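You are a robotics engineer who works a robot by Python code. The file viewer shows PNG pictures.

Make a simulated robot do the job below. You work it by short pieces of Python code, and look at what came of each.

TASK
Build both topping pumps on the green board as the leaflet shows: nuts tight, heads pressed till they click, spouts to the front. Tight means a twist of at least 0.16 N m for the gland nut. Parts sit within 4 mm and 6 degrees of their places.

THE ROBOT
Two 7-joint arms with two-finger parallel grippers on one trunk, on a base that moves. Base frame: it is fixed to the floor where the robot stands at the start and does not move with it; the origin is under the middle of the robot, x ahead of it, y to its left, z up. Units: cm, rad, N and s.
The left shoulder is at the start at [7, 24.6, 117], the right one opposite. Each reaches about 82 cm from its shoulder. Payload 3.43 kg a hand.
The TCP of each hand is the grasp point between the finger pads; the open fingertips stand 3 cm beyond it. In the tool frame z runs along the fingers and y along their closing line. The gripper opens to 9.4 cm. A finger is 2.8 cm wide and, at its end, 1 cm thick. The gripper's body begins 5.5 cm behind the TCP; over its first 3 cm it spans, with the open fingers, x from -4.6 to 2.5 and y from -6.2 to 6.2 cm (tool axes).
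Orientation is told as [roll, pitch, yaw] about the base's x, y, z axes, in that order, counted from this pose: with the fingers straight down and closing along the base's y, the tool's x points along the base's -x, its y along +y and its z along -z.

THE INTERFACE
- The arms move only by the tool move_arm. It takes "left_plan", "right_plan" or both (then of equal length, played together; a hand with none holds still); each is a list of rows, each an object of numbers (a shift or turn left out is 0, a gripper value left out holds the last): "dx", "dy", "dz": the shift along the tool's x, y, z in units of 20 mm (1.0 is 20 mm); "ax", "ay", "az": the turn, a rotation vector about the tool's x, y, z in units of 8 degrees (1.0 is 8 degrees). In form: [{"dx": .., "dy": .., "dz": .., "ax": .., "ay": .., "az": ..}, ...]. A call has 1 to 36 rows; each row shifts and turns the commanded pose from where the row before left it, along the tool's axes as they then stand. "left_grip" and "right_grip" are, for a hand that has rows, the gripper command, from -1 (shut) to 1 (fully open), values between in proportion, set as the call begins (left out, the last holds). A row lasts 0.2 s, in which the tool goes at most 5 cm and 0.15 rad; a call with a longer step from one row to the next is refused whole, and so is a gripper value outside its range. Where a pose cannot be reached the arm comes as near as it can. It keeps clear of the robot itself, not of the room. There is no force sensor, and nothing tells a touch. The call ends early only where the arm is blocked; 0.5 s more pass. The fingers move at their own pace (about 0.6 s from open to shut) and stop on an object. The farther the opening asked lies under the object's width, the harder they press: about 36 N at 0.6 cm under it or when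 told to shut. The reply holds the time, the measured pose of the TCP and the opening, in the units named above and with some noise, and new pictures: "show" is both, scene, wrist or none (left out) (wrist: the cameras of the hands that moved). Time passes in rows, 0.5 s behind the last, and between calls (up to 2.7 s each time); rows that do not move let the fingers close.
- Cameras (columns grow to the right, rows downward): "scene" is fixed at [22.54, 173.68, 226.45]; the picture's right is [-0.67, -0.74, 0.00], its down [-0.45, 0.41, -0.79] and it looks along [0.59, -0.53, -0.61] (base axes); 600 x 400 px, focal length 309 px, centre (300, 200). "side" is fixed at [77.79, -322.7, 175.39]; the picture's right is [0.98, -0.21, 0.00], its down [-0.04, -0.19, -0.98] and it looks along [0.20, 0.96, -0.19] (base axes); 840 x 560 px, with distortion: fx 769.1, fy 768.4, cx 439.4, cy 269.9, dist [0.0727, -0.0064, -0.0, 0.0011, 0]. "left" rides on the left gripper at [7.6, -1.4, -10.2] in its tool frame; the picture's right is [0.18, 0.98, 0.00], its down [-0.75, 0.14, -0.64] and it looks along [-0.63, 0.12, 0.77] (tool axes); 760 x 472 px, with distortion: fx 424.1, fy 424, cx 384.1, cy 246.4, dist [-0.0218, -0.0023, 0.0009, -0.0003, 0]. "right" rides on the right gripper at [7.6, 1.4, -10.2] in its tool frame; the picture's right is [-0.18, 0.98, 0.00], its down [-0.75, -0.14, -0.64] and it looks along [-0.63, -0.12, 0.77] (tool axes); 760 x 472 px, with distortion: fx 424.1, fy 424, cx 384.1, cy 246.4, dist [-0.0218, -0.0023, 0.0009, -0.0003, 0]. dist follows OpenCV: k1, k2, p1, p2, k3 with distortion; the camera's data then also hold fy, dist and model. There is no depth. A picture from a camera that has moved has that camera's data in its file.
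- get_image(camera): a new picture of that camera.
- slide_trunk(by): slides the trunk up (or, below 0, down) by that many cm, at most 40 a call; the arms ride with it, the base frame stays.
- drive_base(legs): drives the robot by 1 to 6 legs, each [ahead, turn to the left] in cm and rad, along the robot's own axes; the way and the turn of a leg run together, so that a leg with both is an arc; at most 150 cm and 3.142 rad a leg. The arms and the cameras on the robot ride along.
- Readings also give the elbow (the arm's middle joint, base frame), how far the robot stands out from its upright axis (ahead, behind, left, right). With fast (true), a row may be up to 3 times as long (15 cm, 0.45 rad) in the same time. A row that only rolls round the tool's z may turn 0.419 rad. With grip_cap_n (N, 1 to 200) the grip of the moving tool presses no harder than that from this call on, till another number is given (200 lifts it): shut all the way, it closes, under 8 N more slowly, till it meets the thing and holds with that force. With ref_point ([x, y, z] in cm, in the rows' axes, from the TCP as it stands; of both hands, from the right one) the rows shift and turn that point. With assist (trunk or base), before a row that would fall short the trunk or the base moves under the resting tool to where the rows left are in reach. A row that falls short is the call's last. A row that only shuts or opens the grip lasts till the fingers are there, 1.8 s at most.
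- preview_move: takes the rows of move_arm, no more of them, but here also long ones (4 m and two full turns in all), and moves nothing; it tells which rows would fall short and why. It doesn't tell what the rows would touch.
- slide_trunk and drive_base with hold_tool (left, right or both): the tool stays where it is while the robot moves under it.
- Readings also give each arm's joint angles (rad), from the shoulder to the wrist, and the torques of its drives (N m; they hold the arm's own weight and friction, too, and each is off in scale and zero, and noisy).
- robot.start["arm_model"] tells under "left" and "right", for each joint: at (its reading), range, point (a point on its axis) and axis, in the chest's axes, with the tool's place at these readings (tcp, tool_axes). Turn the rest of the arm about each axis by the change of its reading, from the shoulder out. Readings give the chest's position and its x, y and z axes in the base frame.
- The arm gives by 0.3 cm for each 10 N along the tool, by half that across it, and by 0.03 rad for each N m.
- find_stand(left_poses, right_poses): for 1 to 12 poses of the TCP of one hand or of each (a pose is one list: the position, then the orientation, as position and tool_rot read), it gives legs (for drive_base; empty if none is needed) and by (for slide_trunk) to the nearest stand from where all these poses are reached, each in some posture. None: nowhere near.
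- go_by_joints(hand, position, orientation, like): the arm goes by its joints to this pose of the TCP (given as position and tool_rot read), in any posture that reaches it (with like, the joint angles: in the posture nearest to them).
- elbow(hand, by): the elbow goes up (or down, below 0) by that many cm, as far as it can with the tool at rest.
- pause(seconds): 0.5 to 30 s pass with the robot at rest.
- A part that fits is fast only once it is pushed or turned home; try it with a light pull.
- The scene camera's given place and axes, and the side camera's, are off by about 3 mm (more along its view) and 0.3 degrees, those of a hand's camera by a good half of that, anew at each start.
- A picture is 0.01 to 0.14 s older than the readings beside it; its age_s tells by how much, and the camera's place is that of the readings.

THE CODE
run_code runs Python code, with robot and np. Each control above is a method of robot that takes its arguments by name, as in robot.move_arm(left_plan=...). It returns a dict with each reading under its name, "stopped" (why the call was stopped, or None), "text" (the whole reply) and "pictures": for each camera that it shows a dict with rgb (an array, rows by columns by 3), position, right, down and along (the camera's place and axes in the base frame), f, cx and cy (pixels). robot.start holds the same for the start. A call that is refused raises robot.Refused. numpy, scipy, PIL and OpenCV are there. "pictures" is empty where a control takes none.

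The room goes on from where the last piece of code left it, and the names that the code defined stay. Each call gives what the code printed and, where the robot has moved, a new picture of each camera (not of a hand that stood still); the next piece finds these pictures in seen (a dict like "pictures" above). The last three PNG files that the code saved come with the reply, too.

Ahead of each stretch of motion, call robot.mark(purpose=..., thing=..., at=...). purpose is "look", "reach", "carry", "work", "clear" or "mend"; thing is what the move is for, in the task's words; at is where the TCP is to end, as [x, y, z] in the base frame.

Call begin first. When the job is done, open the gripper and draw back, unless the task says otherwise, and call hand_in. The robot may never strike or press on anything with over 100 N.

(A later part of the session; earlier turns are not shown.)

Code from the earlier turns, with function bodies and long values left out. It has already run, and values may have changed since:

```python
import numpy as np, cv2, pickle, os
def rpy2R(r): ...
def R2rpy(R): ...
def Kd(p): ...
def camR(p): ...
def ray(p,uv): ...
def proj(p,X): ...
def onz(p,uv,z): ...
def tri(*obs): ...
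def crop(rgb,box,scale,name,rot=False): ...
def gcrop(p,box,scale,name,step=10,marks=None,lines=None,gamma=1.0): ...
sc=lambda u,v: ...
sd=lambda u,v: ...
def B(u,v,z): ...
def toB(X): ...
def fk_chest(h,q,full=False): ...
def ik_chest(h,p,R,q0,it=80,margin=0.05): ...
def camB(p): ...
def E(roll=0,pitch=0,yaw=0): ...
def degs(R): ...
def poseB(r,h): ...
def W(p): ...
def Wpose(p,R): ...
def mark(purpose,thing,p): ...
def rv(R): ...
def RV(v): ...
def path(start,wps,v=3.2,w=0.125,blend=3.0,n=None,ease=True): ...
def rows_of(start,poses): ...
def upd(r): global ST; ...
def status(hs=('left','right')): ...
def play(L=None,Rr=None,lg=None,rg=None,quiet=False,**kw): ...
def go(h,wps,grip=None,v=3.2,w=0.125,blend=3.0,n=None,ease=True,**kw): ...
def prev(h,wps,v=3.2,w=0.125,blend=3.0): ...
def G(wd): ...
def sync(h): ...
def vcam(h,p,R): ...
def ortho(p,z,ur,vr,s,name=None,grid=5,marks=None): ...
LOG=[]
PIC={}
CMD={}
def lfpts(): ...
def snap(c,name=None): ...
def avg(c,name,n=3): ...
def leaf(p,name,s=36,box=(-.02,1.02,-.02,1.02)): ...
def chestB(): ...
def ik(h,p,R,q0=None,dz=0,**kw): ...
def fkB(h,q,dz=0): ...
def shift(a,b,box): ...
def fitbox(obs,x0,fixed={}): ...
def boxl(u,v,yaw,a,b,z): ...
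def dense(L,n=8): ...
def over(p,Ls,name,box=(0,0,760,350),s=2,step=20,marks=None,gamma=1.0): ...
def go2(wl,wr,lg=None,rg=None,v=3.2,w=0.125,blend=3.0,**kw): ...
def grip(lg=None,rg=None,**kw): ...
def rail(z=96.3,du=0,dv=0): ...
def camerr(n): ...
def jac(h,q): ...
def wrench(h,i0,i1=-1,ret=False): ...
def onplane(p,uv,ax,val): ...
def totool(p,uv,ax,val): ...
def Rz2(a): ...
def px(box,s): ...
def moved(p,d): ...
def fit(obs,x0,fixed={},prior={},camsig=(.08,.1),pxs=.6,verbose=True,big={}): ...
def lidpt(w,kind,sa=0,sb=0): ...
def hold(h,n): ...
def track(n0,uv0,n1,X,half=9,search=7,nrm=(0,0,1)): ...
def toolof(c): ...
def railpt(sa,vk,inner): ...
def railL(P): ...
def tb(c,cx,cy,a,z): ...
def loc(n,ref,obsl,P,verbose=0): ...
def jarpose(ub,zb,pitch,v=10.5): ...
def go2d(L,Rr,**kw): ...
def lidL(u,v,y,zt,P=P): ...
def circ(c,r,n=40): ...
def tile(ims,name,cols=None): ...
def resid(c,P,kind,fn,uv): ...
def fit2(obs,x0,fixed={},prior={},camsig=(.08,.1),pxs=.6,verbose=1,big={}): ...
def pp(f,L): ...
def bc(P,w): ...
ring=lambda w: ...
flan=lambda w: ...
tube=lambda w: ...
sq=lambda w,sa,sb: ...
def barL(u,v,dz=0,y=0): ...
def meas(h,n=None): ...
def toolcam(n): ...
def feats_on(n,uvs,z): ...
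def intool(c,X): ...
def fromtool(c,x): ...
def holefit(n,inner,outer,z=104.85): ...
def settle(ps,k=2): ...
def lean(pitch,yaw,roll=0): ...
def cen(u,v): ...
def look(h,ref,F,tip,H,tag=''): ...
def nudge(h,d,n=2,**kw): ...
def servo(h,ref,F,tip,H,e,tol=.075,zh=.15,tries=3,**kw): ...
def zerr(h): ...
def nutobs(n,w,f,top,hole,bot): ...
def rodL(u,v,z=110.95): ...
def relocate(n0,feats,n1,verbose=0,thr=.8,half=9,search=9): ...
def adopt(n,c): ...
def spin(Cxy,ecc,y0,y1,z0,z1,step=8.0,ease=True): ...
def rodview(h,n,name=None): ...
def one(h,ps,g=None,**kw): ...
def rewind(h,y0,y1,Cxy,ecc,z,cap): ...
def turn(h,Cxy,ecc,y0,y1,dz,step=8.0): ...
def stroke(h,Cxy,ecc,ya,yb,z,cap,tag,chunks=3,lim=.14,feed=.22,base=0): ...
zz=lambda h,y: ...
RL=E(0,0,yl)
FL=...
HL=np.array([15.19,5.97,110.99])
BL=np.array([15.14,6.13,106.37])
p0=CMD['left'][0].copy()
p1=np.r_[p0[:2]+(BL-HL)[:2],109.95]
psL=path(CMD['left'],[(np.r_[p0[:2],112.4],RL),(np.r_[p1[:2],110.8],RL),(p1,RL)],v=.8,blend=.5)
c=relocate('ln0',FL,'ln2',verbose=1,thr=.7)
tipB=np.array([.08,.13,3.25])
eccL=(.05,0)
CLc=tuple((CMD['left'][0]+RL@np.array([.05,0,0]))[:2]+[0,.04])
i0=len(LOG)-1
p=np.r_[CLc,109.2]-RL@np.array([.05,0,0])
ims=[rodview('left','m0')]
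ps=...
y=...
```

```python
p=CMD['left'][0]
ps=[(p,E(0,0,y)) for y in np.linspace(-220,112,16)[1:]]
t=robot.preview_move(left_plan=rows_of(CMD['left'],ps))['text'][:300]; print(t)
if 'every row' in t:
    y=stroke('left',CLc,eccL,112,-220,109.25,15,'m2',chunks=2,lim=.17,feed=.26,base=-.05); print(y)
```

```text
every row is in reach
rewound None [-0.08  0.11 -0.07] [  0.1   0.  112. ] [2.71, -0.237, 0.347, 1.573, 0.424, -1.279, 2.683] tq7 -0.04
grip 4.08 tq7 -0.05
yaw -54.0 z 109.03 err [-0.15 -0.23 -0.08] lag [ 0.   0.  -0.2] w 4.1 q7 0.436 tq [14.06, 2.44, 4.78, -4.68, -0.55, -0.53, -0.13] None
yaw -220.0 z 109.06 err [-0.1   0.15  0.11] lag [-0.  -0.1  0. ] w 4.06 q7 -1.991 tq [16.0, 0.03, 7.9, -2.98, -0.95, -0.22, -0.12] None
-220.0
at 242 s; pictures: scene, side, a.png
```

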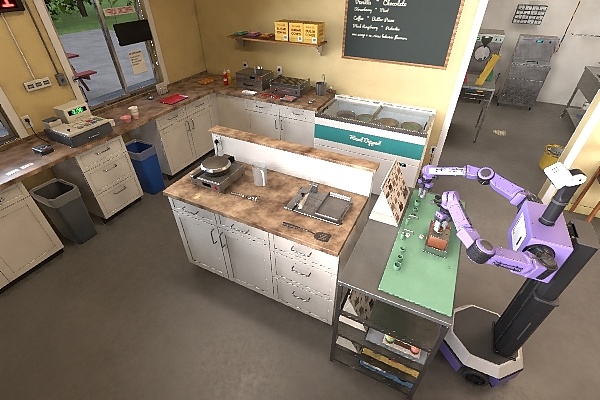

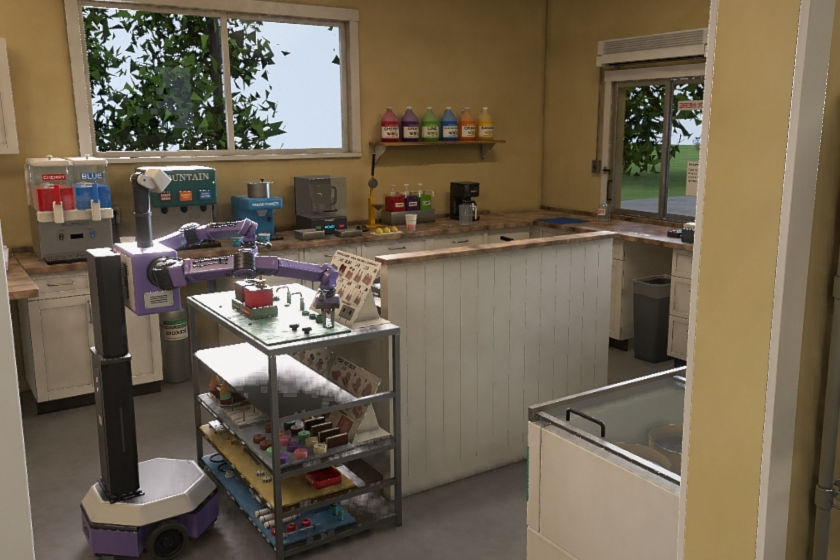

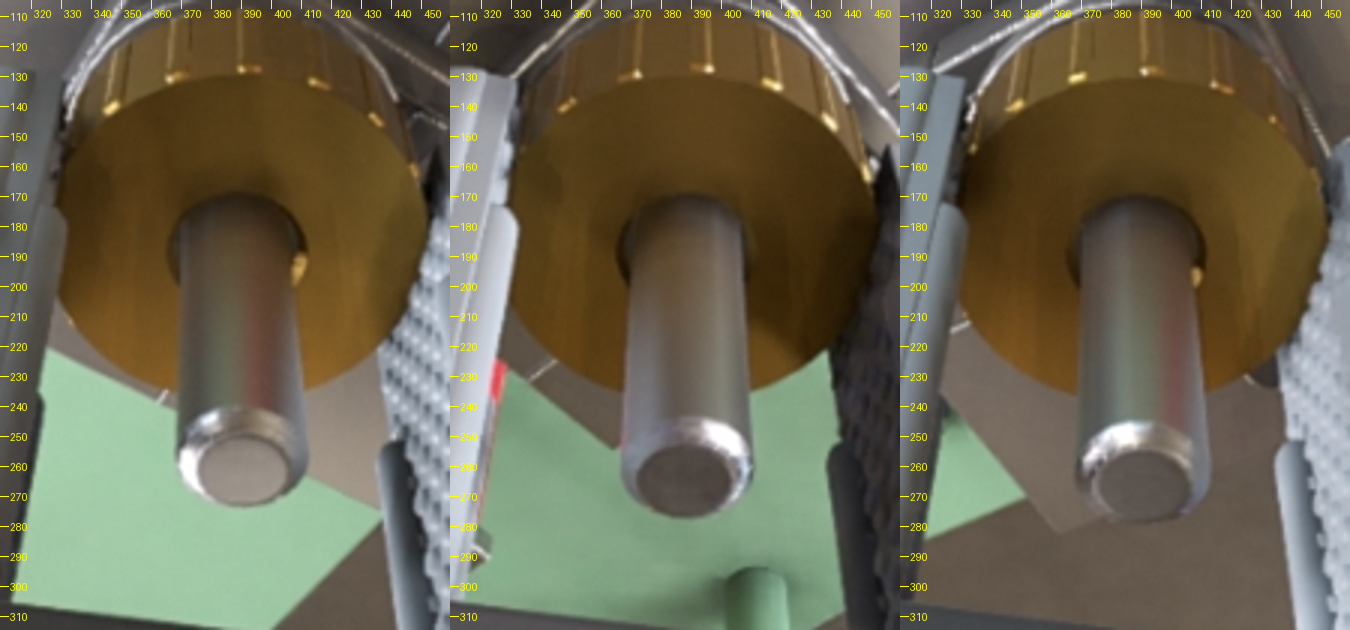

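```python
CLc=(CLc[0]+.02,CLc[1]-.05)
y=stroke('left',CLc,eccL,112,-220,109.05,18,'m3',chunks=3,lim=.17,feed=.22,base=-.06); print(y)
```

```text
rewound None [-0.07  0.08 -0.24] [  0.1   0.  111.9] [2.7, -0.229, 0.358, 1.573, 0.401, -1.271, 2.693] tq7 -0.03
grip 4.05 tq7 -0.1
yaw 1.3333333333333286 z 108.7 err [-0.01  0.12 -0.24] lag [-0.   0.3  0.3] w 4.02 q7 1.192 tq [17.17, 4.08, 4.52, -8.79, -0.66, -0.06, -0.18] None
yaw -109.33333333333334 z 108.66 err [-0.07 -0.01 -0.22] lag [0.1 0.  0.4] w 4.03 q7 -0.344 tq [17.45, 1.61, 8.5, -4.86, -0.32, -0.25, -0.1] None
yaw -220.0 z 108.82 err [-0.06  0.12  0.02] lag [0.  0.  0.2] w 4.04 q7 -1.993 tq [19.95, 0.14, 9.42, -2.11, -0.16, -0.15, -0.01] None
-220.0
at 259 s; pictures: scene, side, a.png
```

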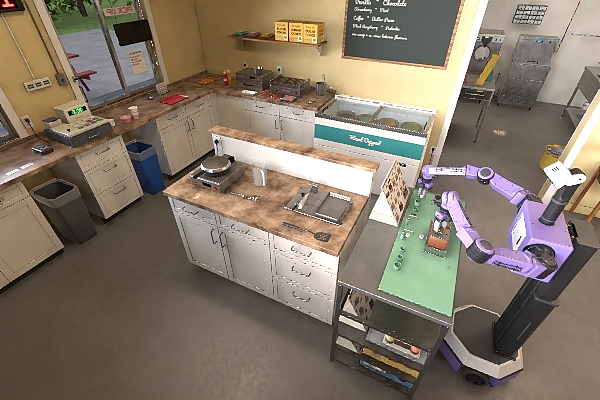

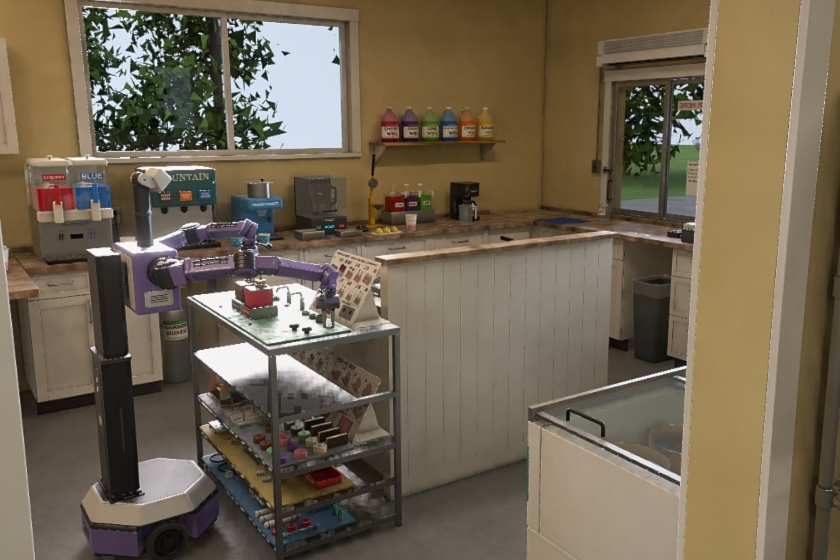

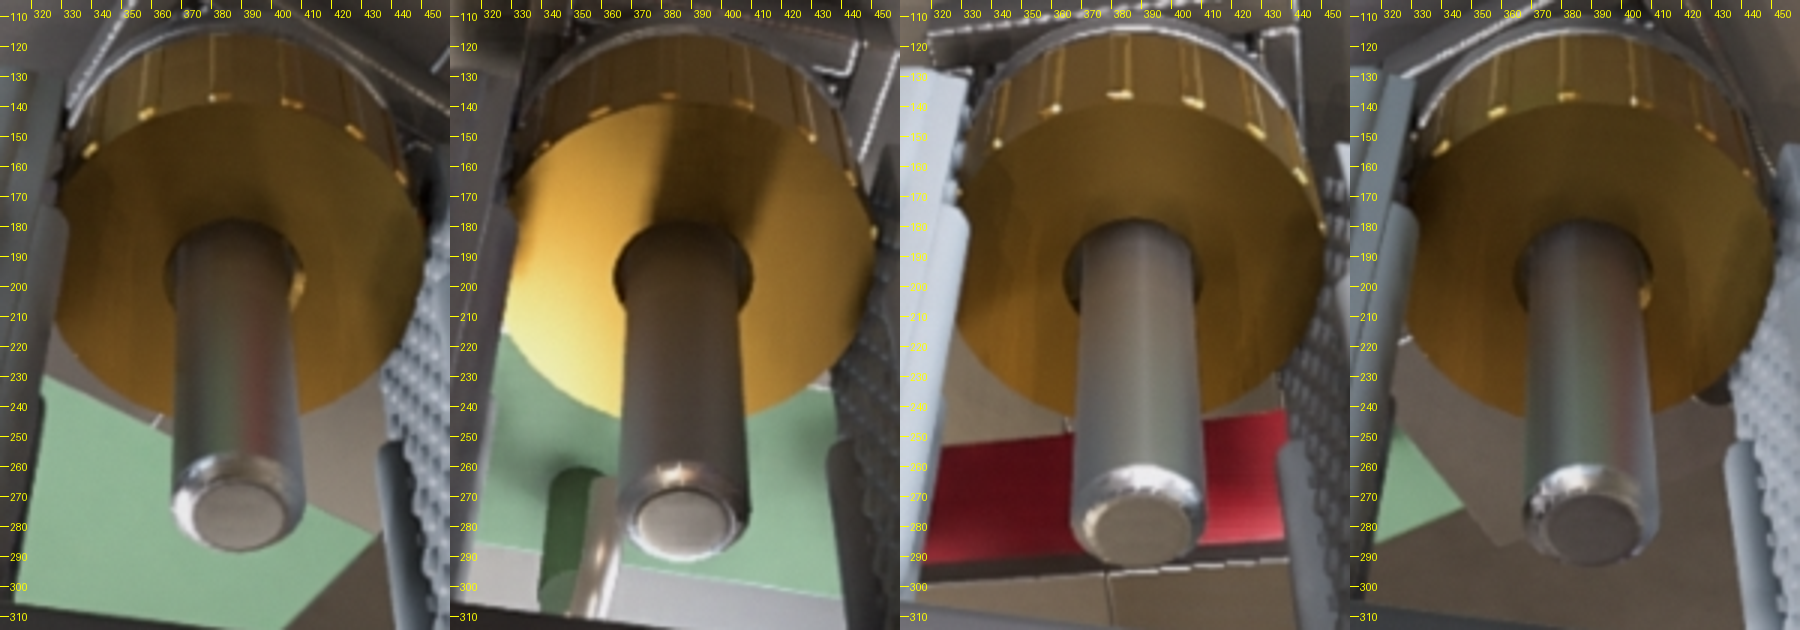

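```python
def ribx(n,row0=122,row1=134):
    g=PIC[n]['rgb'][row0:row1,355:420].astype(float).mean(0).sum(1); return g
ok=rewind('left',-220,0,CLc,eccL,108.92,19)
ims=[gcrop(snap('left','m4a'),(320,105,455,200),3,None,10)]
y=0
if ok:
  for k in range(5):
    y1=y-(60 if k==0 else 36)
    tq=turn('left',CLc,eccL,y,y1,-.015); y=y1
    ims.append(gcrop(snap('left','m4%d'%k),(320,105,455,200),3,None,10))
    if tq<-.24: break
tile(ims,'a.png',3); print(y)
```

```text
rewound None [-0.03  0.02 -0.  ] [0.3 0.2 0.5] [2.475, 0.134, 0.733, 1.564, -0.166, -1.395, 1.194] tq7 -0.1
grip 4.15 tq7 -0.03
yaw -60 z 108.92 err [-0.06  0.03  0.  ] lag [-0.2  0.   0.6] w 4.15 q7 0.37 tq [17.8, 2.86, 7.71, -7.11, -0.68, -0.2, -0.11] None
yaw -96 z 108.86 err [-0.1   0.02 -0.04] lag [0.1 0.1 0.7] w 4.05 q7 -0.145 tq [17.19, 1.83, 7.32, -4.81, -0.67, -0.51, -0.43] None
-96
at 269 s; pictures: scene, left, side, a.png
```

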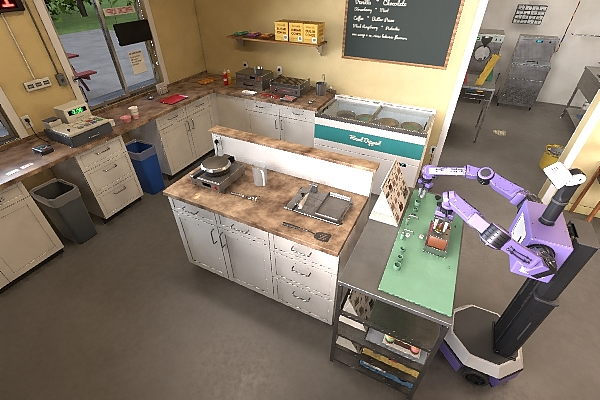

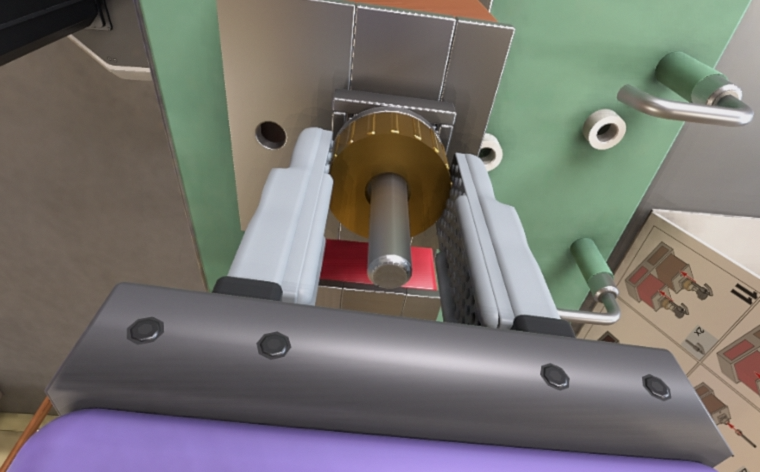

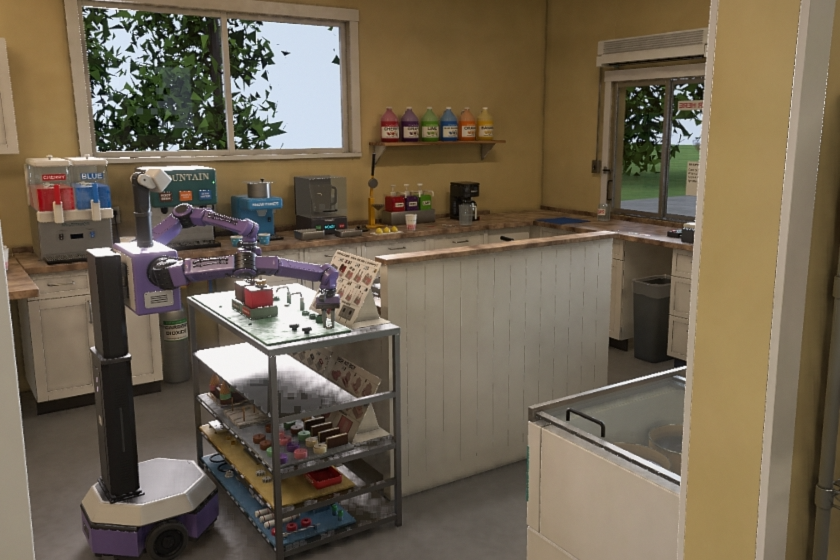

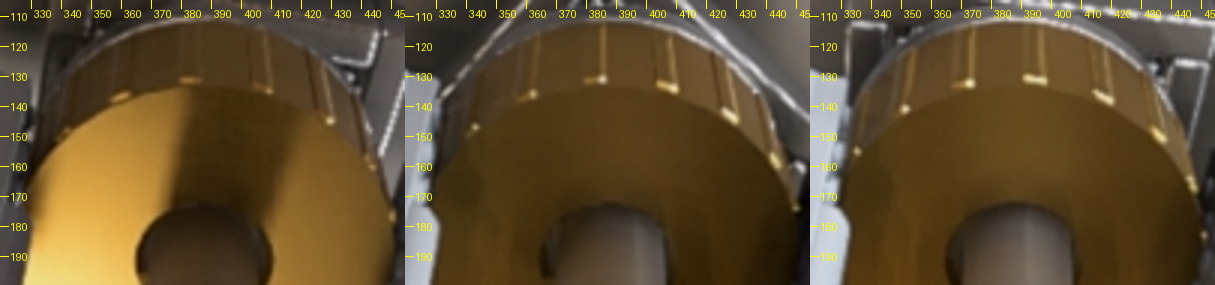

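```python
p=avg('left','lt0')
ortho(p,103.85,(5,24),(-4,14),36,'a.png',1)
ortho(p,92.5,(18,36),(-8,12),36,'b.png',1)
toolcam('rc2')
f=px((270,90),4); g=lambda x,y:f(x-920,y)
co=pp(g,[(1242,375),(1290,288),(1380,255),(1470,285),(1380,496),(1285,462),(1470,465)])
ci=pp(g,[(1295,378),(1380,310),(1467,380),(1380,453)])
cb=pp(g,[(1380,190),(1300,215),(1460,215)])
P,C=fit2([('rc2T','circ',lambda P:((P.u,P.v,P.z),1.21),co),('rc2T','circ',lambda P:((P.u,P.v,P.z),P.r),ci),('rc2T','circ',lambda P:((P.u,P.v,P.z-P.h),1.21),cb)],dict(u=0,v=0,z=-2.1,r=.7,h=1.15),prior=dict(z=(-2.1,.07)),camsig=None)
tipR=np.array([-P.u,P.v,-P.z+P.h]); print(tipR)
C2=np.array([30.3,3.1]); R2=E(0,0,-90)
pL=CMD['left'][0]
psL=[CMD['left']]*2+path(CMD['left'],[(np.r_[pL[:2],115.6],CMD['left'][1]),((28,3.6,115),R2),(np.r_[C2,101.5],R2)],v=2.8,blend=[1.6,5])
pR=CMD['right'][0]; RR=E(0,0,60)
hovR=np.array([15.15,-6.43,119.0])-RR@np.array([tipR[0],tipR[1],0])
psR=path(CMD['right'],[(np.r_[pR[:2],101],RR),((19,-17,120),RR),(hovR,RR)],v=3.0,blend=[4,7])
n=max(len(psR),len(psL)); print(len(psL),len(psR))
psR+= [psR[-1]]*(n-len(psR)); psL+=[psL[-1]]*(n-len(psL))
for a,b in zip(psL,psR): print(np.round(a[0],1),np.round(b[0],1),round(np.linalg.norm((a[0]-b[0])[:2]),1))
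r=robot.preview_move(left_plan=rows_of(CMD['left'],psL),right_plan=rows_of(CMD['right'],psR)); print(r['text'][:800])
```

```text
u=-0.00(0.05) v=0.01(0.02) z=-2.31(0.09) r=0.73(0.01) h=1.19(0.05)
max res px [1.2 0.6 0.3]
[0.004 0.007 3.504]
16 20
[ 15.3   6.2 108.9] [ 29.5 -43.   95.6] 51.2
[ 15.3   6.2 108.9] [ 29.5 -43.   97.7] 51.2
[ 15.3   6.2 109.8] [ 29.4 -42.5 100.3] 50.7
[ 15.3   6.2 111.9] [ 28.8 -41.1 102.3] 49.2
[ 15.4   6.1 114.6] [ 27.9 -39.  103.9] 46.8
[ 17.    5.8 115.5] [ 27.  -36.8 105.5] 43.8
[ 19.7   5.3 115.4] [ 26.2 -34.6 107.1] 40.4
[ 22.4   4.7 115.3] [ 25.3 -32.5 108.7] 37.3
[ 24.9   4.2 114.9] [ 24.4 -30.3 110.3] 34.5
[ 26.8   3.8 114. ] [ 23.5 -28.1 111.9] 32.1
[ 28.2   3.6 112.3] [ 22.6 -25.9 113.5] 30.0
[ 28.9   3.4 109.9] [ 21.7 -23.8 115. ] 28.1
[ 29.3   3.3 107.2] [ 20.9 -21.6 116.6] 26.3
[ 29.8   3.2 104.5] [ 20.  -19.4 118.1] 24.6
[ 30.1   3.1 102.4] [ 19.1 -17.  119. ] 23.0
[ 30.3   3.1 101.5] [ 18.1 -14.6 119.5] 21.5
[ 30.3   3.1 101.5] [ 17.2 -12.  119.5] 20.0
[ 30.3   3.1 101.5] [ 16.2  -9.3 119.3] 18.8
[ 30.3   3.1 101.5] [ 15.5  -7.4 119.1] 18.1
[ 30.3   3.1 101.5] [ 15.2  -6.4 119. ] 17.9
every row is in reach
at 269 s; pictures: scene, side, a.png, b.png
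```

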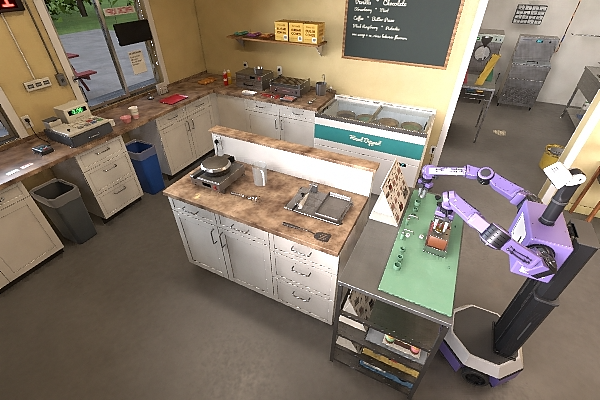

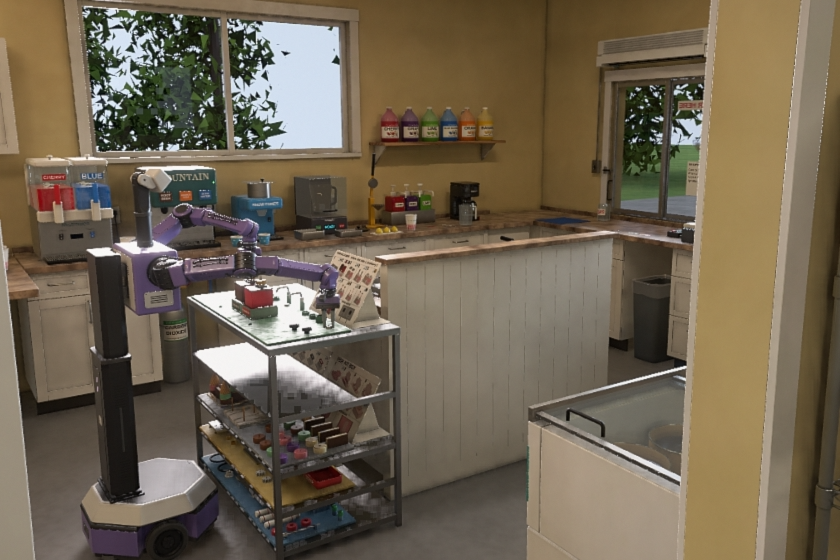

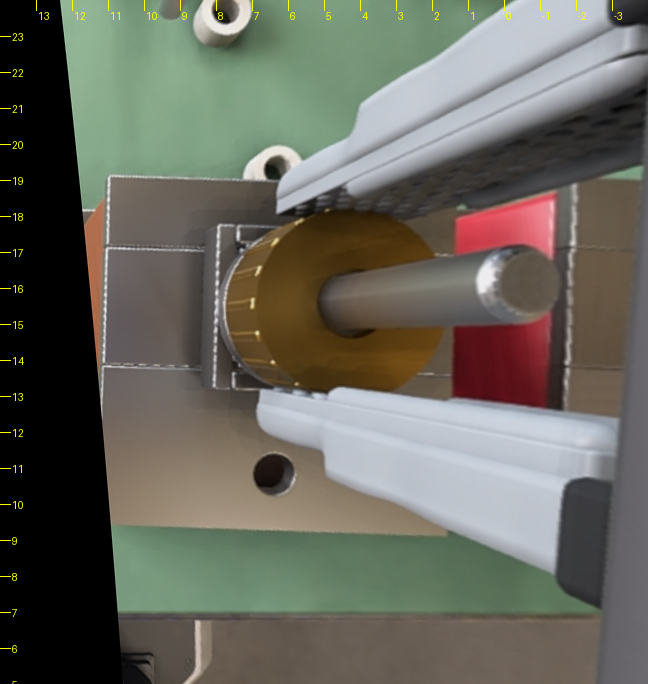

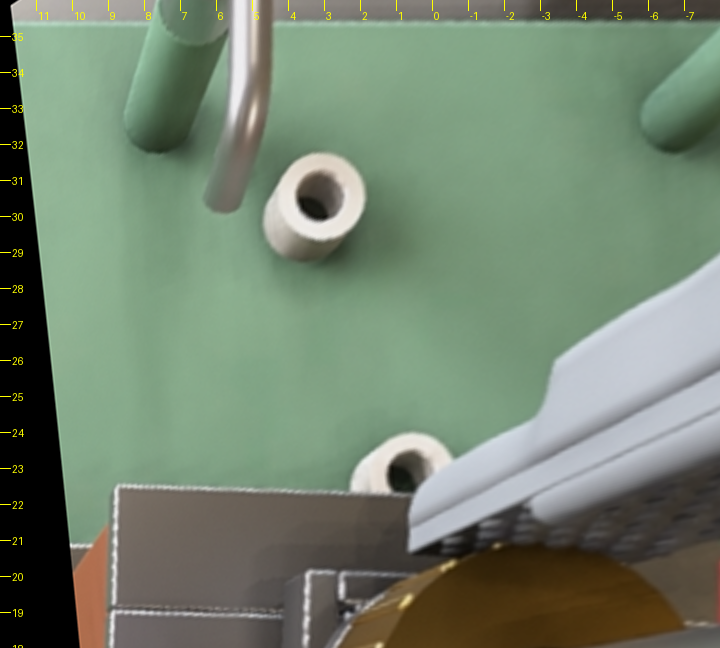

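```python
mark('carry','collar to the strawberry rod; left hand on to the next collar',hovR)
r=play(L=psL,Rr=psR,lg=G(5.1))
avg('left','lc0'); avg('right','rr0')
meas('left','lc0'); meas('right','rr0')
over(PIC['rr0'],rodL(15.15,-6.43)+[circ((15.15,-6.43,106.9),2.05)],'a.png',box=(280,0,500,220),s=5,step=10)
over(PIC['lc0'],[circ((*C2,92.5),1.2),circ((*C2,92.5),.7)],'b.png',box=(340,60,440,160),s=8,step=10)
```

```text
left p [ 30.23   3.28 101.55] rpy [  0.1   0.1 -89.8] w 5.14 err [-0.07  0.18  0.05] [ 0.1 -0.1  0.2] 
   q [1.77, -0.188, 0.976, 0.428, -0.346, -1.819, -0.476] tq [22.01, 1.1, 3.26, -5.42, -0.07, -0.06, -0.09]
right p [ 15.17  -6.58 118.7 ] rpy [ 0.1  0.1 59.9] w 2.29 err [ 0.01 -0.15 -0.3 ] [-0.   0.1 -0.1] 
   q [2.508, 0.302, 0.913, 1.48, -0.115, -1.775, 0.333] tq [11.12, 2.22, 4.88, -6.61, 0.01, 0.08, 0.04]
left read [-0.07   0.177  0.05 ] fk [0.054 0.129 0.202] cam [0.019 0.115 0.16 ]
right read [ 0.012 -0.153 -0.3  ] fk [-0.082 -0.201 -0.212] cam [ 0.045 -0.06  -0.241]
at 274 s; pictures: scene, right, left, side, a.png, b.png
```

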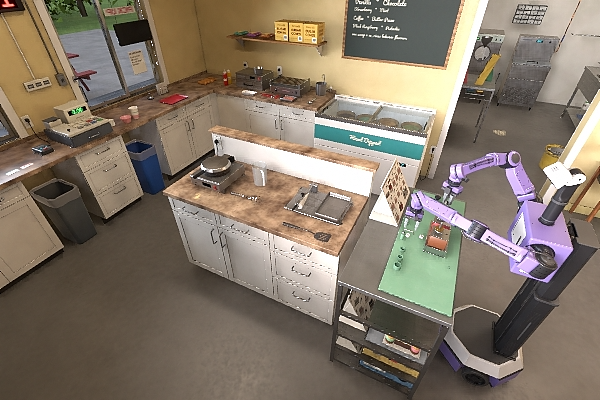

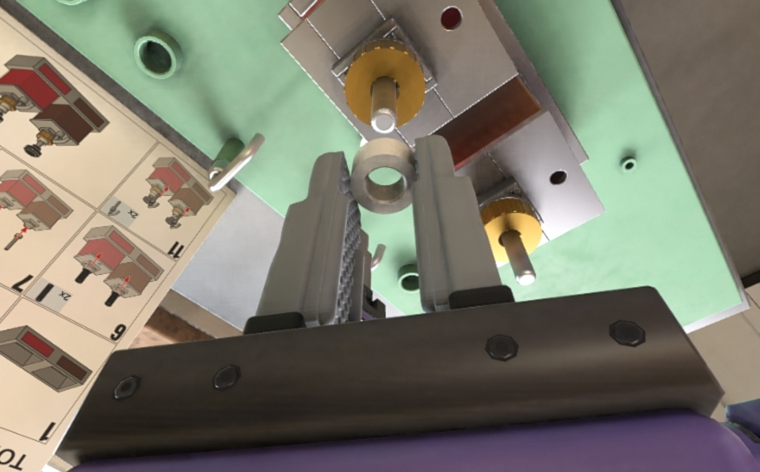

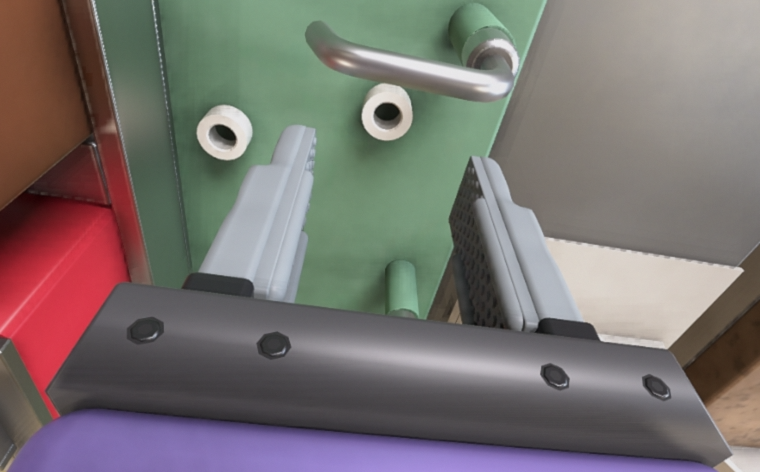

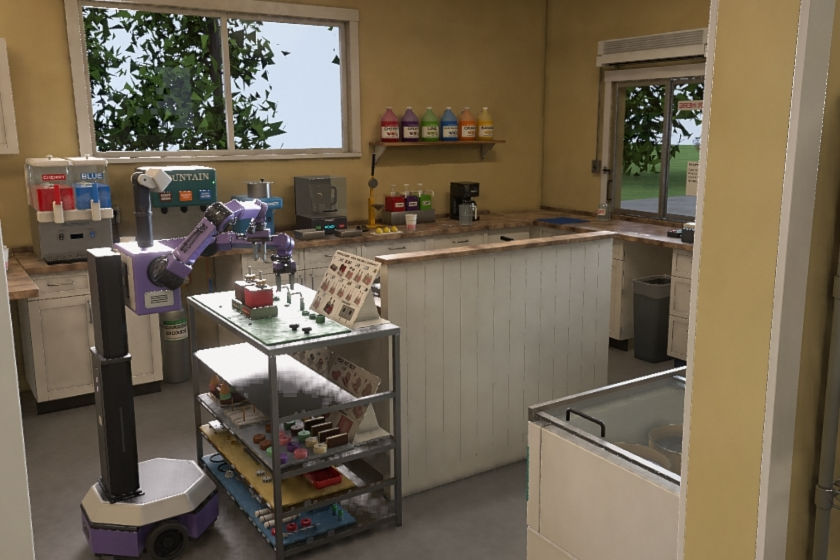

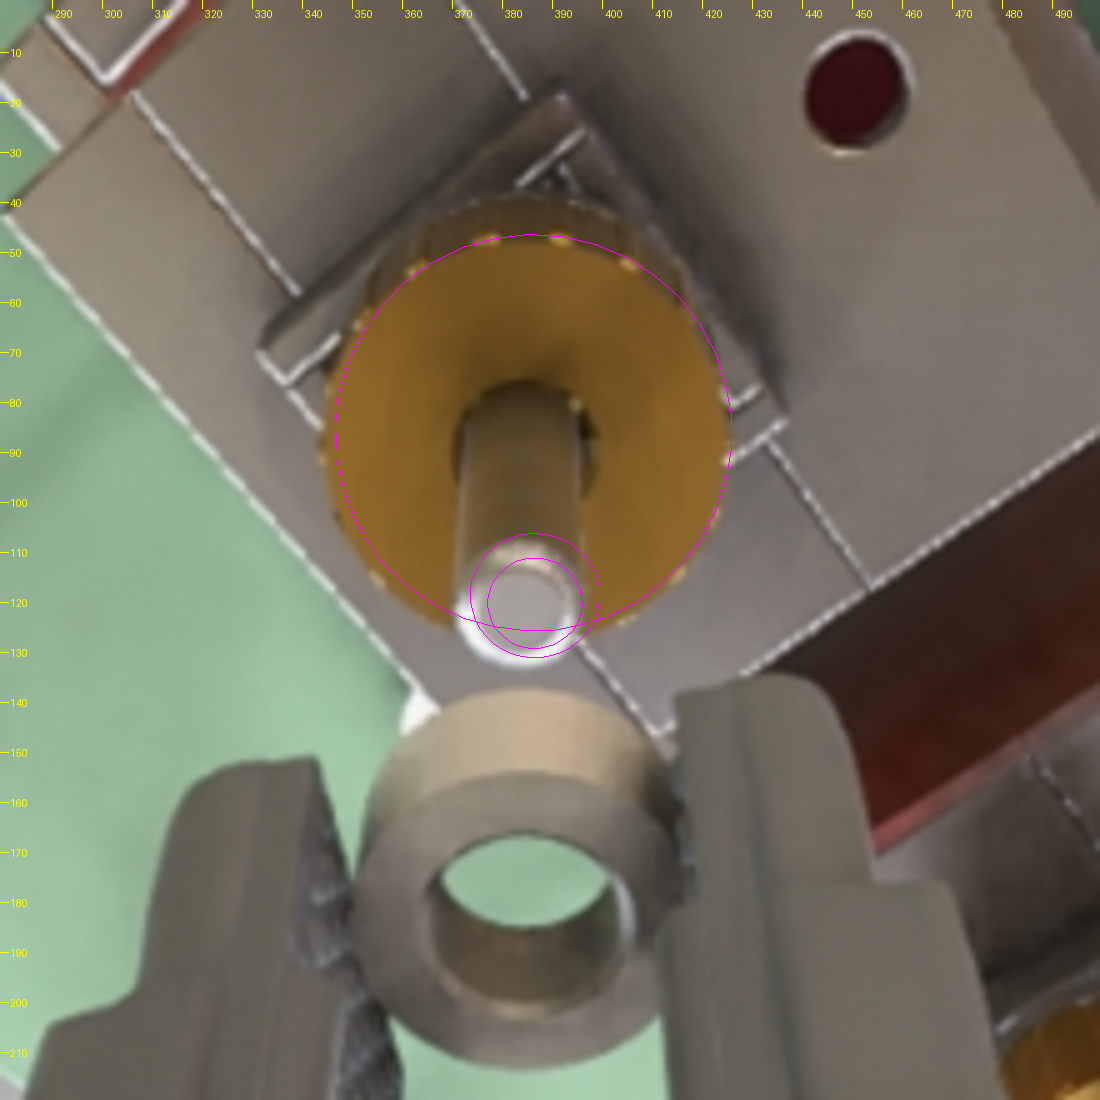

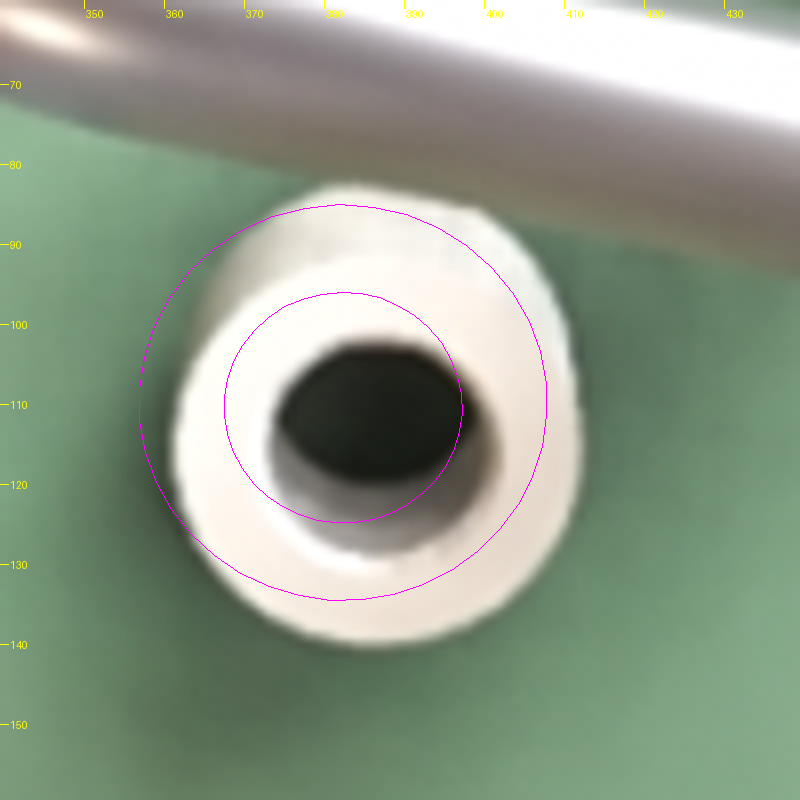

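```python
f=px((340,60),8)
co=pp(f,[(172,445),(230,590),(375,648),(530,580),(586,445),(215,325)])
ci=pp(f,[(380,335),(502,455),(265,455),(375,572)])
P,C=fit2([('lc0','circ',lambda P:((P.u,P.v,92.5),P.R),co),('lc0','circ',lambda P:((P.u,P.v,92.5),P.r),ci)],dict(u=30,v=3,R=1.2,r=.7),camsig=None)
c2=np.array([P.u,P.v]); offL=toolof(PIC['lc0'])[0]-CMD['left'][0]
f=px((280,0),5)
rodc=pp(f,[(454,605),(475,650),(520,668),(565,650),(584,605),(520,541),(475,560)])
rodside=pp(f,[(462,450),(457,540),(580,450),(583,540)])
nutc=pp(f,[(487,239),(560,238),(630,262),(415,268),(731,400),(728,460),(678,575),(628,620),(378,580),(322,460),(360,323)])
P,C=fit2([('rr0','circ',lambda P:((P.u,P.v,P.z-.15),.58),rodc),('rr0','cyl',lambda P:((P.u,P.v,P.z),.58),rodside),('rr0','circ',lambda P:((P.un,P.vn,106.85),P.r),nutc)],dict(u=15,v=-6.4,z=111,un=15,vn=-6.4,r=2.1),prior=dict(z=(110.95,.08)),camsig=None)
HR=np.array([P.u,P.v,P.z]); NR=np.array([P.un,P.vn,106.9]); offR=toolof(PIC['rr0'])[0]-CMD['right'][0]
print('lid hole R',onz(PIC['rr0'],f(857,92),103.85),'lid hole L',onz(PIC['rr0'],(559,177),103.85))
FR=feats_on('rr0',[f(857,92),f(870,590),f(135,92),f(300,295),f(530,100),(517,73),(292,32)],103.85)+feats_on('rr0',[f(262,352),f(565,97),f(785,423)],104.85)+feats_on('rr0',[(158,56)],93.2)+feats_on('rr0',[(628,162)],92)
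tipR=np.array([.05,.01,3.38])
tgtR=HR+[0,0,.5]-RR@tipR-offR; print(tgtR,offR)
gL=np.r_[c2,94.62]-R2@np.array([.05,.12,0])-offL*[1,1,.5]; print(gL,offL)
psL=path(CMD['left'],[(np.r_[gL[:2],97.5],R2),(gL,R2)],v=1.6,blend=1)
psR=path(CMD['right'],[(np.r_[tgtR[:2],116],RR),(tgtR,RR)],v=1.1,blend=.5); 
n=max(len(psR),len(psL)); psR+= [psR[-1]]*(n-len(psR)); psL+=[psL[-1]]*(n-len(psL))
r=robot.preview_move(left_plan=rows_of(CMD['left'],psL),right_plan=rows_of(CMD['right'],psR)); print(r['text'][:800])
print(ik('left',gL,R2), ST['chest position'])
```

```text
u=30.56(0.01) v=2.87(0.02) R=1.23(0.01) r=0.72(0.02)
max res px [0.4 0.8]
u=15.30(0.03) v=-6.47(0.03) z=110.98(0.08) un=15.27(0.02) vn=-6.40(0.01) r=2.13(0.01)
max res px [0.4 0.7 0.6]
lid hole R [ 10.756  -6.229 103.85 ] lid hole L [ 10.805   6.606 103.85 ]
[ 15.289  -6.368 115.101] [ 0.045 -0.06  -0.241]
[30.425  2.701 94.54 ] [0.019 0.115 0.16 ]
every row is in reach
(array([ 1.624, -0.24 ,  0.934,  0.336, -0.415, -1.704, -0.555]), np.float64(0.0007438124923874896)) [22.02, 4.17, 117.11]
at 274 s; pictures: scene, side
```

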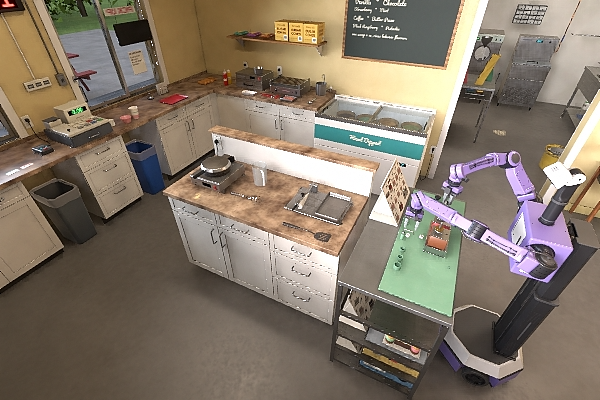

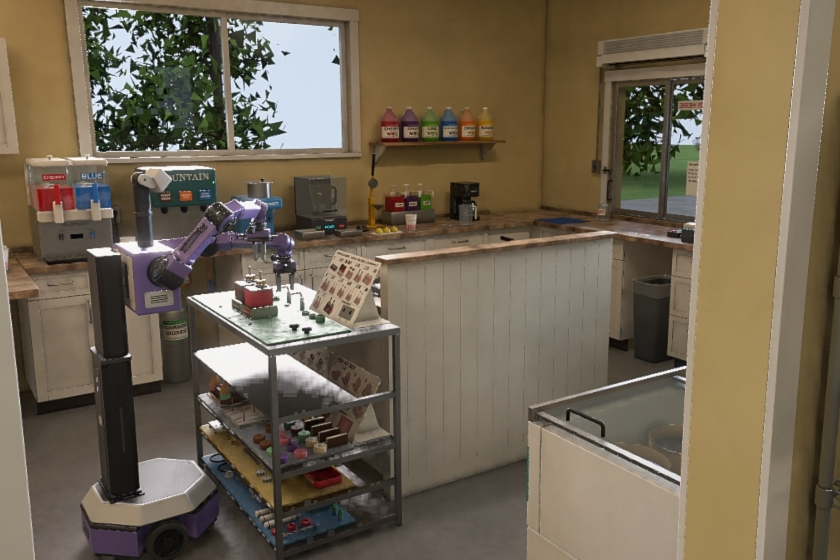

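```python
q,e=ik('left',gL,R2)
for qq in (ST['left_joint angles'],q):
    T,Rt,pts,axs=fkB('left',qq); print(np.round(pts,1))
    a,b=pts[3],pts[5]; rod=np.array([15.2,6.25,110.95]); t=np.clip((rod-a)@(b-a)/((b-a)@(b-a)),0,1); print('dist',np.linalg.norm(a+t*(b-a)-rod),a+t*(b-a))
p=avg('side','sd1'); c=proj(p,np.array([22,0,112.])); 
T,Rt,pts,axs=fkB('left',ST['left_joint angles'])
im1=over(p,[pts,np.array([[15.2,6.25,107],[15.2,6.25,110.95]])],None,box=(int(c[0])-60,int(c[1])-55,int(c[0])+50,int(c[1])+50),s=8,step=0)
p=avg('scene','sc1'); c=proj(p,np.array([18,6,112.]))
im2=over(p,[pts,np.array([[15.2,6.25,107],[15.2,6.25,110.95]])],None,box=(int(c[0])-50,int(c[1])-50,int(c[0])+60,int(c[1])+55),s=8,step=0)
tile([im1,im2],'a.png')
```

```text
[[-27.7  18.4 117.1]
 [-27.8  25.3 117.1]
 [-19.4  23.8 118.8]
 [  0.1  17.9 121. ]
 [ 10.6  14.5 122.2]
 [ 30.3   3.2 120.7]
 [ 30.3   3.2 115.2]]
dist 10.621751474616575 [ 16.968   9.674 120.848]
[[-27.7  18.4 117.1]
 [-27.8  25.3 117.1]
 [-19.3  23.4 117.6]
 [ -0.   16.5 116.8]
 [ 10.6  13.4 117. ]
 [ 30.4   2.7 113.5]
 [ 30.4   2.7 108. ]]
dist 5.087710491540427 [ 16.817   8.856 115.01 ]
at 274 s; pictures: a.png
```

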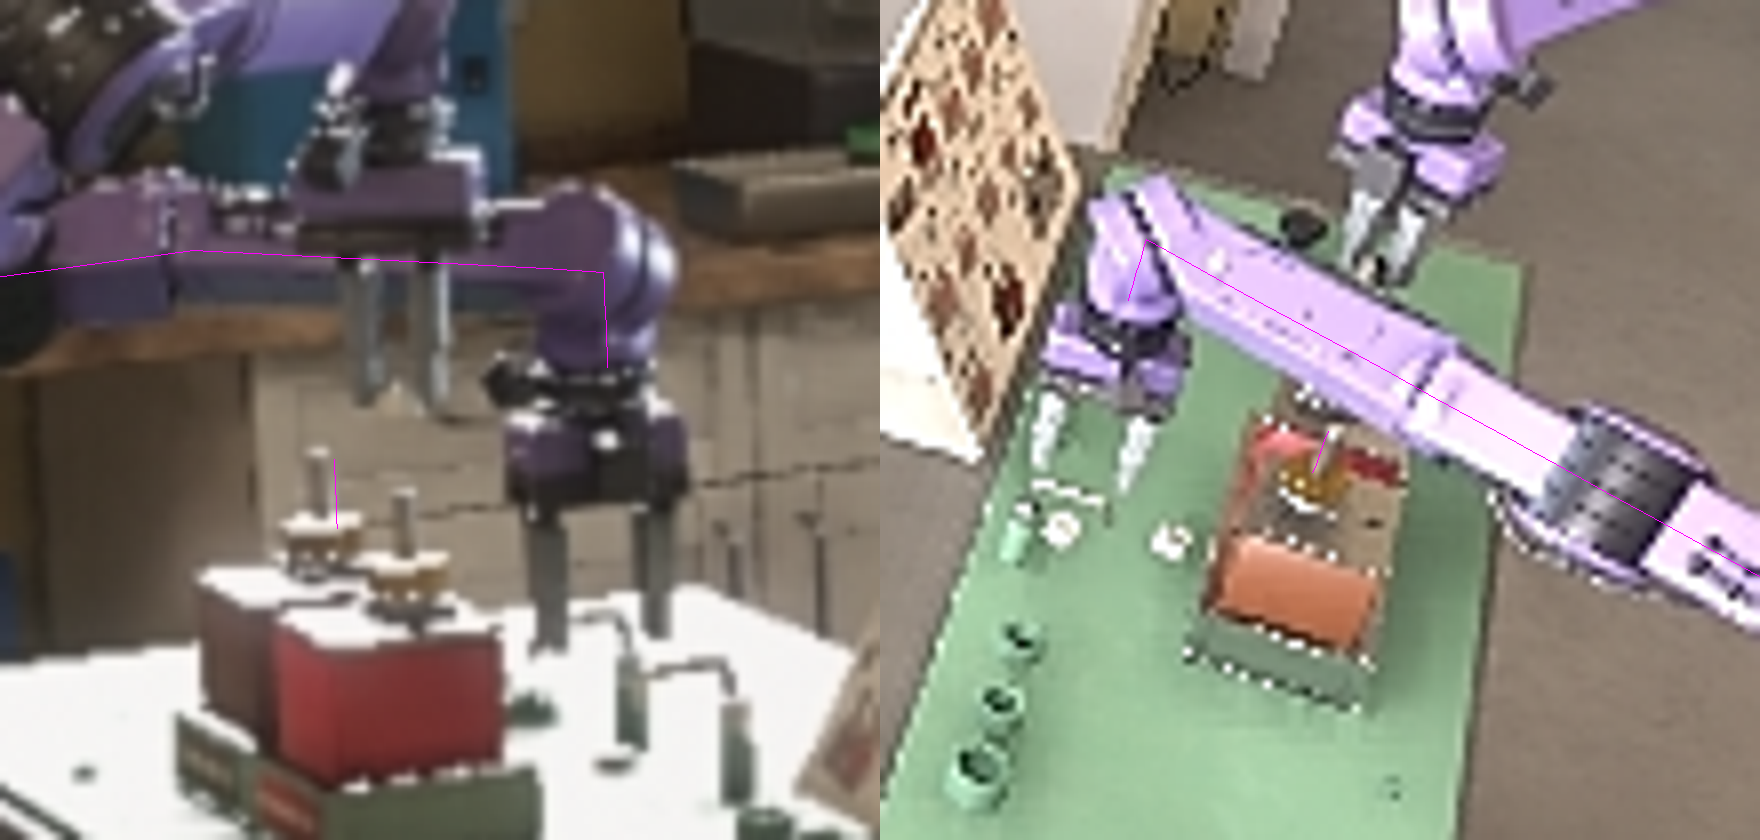

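```python
def fclear(h,q,pt):
    T,Rt,pts,axs=fkB(h,q); out=[]
    for a,b in((pts[4],pts[5]),(pts[3],pts[4])):
        t=np.clip((pt-a)@(b-a)/((b-a)@(b-a)),0,1); out.append(np.linalg.norm(a+t*(b-a)-pt))
    return min(out),pts[3]
rodLp=np.array([15.2,6.25,110.95])
def track_ik(h,ps,q0=None):
    q=np.array(ST[h+'_joint angles'] if q0 is None else q0); out=[]
    for p,R in ps: q,e=ik(h,p,R,q); out.append((q,e))
    return out
for pit in(0,-2,-3,-4,-6):
    R=lean(pit,-90); tipb=np.r_[gL[:2]+R2[:2,:2]@[0,0],92.1]; g=tipb-R@np.array([0,0,2.5])
    ps=path(CMD['left'],[(g+[0,0,3],R),(g,R)],v=1.)
    q,e=track_ik('left',ps)[-1]; print(pit,np.round(g,2),q,round(e,4),fclear('left',q,rodLp))
```

```text
0 [30.43  2.7  94.6 ] [ 1.624 -0.242  0.932  0.331 -0.412 -1.707 -0.556] 0.0002 (np.float64(6.35489179092945), array([ -0.064,  16.422, 116.812]))
-2 [30.34  2.7  94.6 ] [ 1.691 -0.17   0.916  0.52  -0.462 -1.591 -0.528] 0.0001 (np.float64(7.270126966274294), array([  0.472,  18.473, 118.703]))
-3 [30.29  2.7  94.6 ] [ 1.714 -0.148  0.909  0.582 -0.484 -1.547 -0.519] 0.0001 (np.float64(7.471076355533817), array([  0.575,  19.11 , 119.349]))
-4 [30.25  2.7  94.59] [ 1.734 -0.129  0.902  0.635 -0.506 -1.506 -0.511] 0.0001 (np.float64(7.596118017639321), array([  0.637,  19.64 , 119.915]))
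-6 [30.16  2.7  94.59] [ 1.768 -0.1    0.888  0.726 -0.549 -1.432 -0.494] 0.0001 (np.float64(7.693752138161122), array([  0.682,  20.497, 120.898]))
at 274 s; pictures: none, as the robot has not moved
```

```python
R2l=lean(-2,-90); gL2=np.r_[gL[:2],92.1]-R2l@np.array([0,0,2.5])+[0,0,-.02]
psL=path(CMD['left'],[(gL2+[0,0,3],R2l),(gL2,R2l)],v=1.6,blend=1)
psR=path(CMD['right'],[(np.r_[tgtR[:2],116],RR),(tgtR,RR)],v=1.0,blend=.5)
mark('carry','collar onto the strawberry rod; left hand round the next collar',tgtR)
play(L=psL,Rr=psR,lg=G(4.0))
avg('left','lc1'); avg('right','rr1')
c=relocate('rr0',FR,'rr1',verbose=1,thr=.75); eR=fromtool(c,tipR)-HR; print('collar-rod',eR)
print(fclear('left',ST['left_joint angles'],rodLp))
tile([gcrop(PIC['lc1'],(280,90,500,250),4,None,10),over(c,rodL(*HR),None,box=(300,90,470,250),s=4,step=10)],'a.png')
```

```text
left p [30.42  2.65 94.47] rpy [  2.1   0.3 -89.8] w 4.06 err [ 0.09 -0.05 -0.11] [ 0.3 -0.1  0.2] 
   q [1.663, -0.182, 0.976, 0.478, -0.517, -1.621, -0.517] tq [21.53, 0.02, 3.21, -4.49, -0.18, 0.08, -0.06]
right p [ 15.33  -6.53 115.02] rpy [ 0.1  0.1 59.9] w 2.29 err [ 0.04 -0.16 -0.08] [-0.   0.1 -0.1] 
   q [2.47, 0.312, 0.89, 1.548, -0.204, -1.658, 0.309] tq [10.94, 1.72, 4.99, -6.55, 0.03, -0.05, 0.02]
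tracked 10 of 12 [0.3 0.6 0.3 0.4 0.1 0.2 0.3 0.3 0.5 0.2]
collar-rod [0.018 0.008 0.632]
(np.float64(6.917120286991391), array([  0.396,  18.046, 118.076]))
at 276 s; pictures: scene, right, left, side, a.png
```

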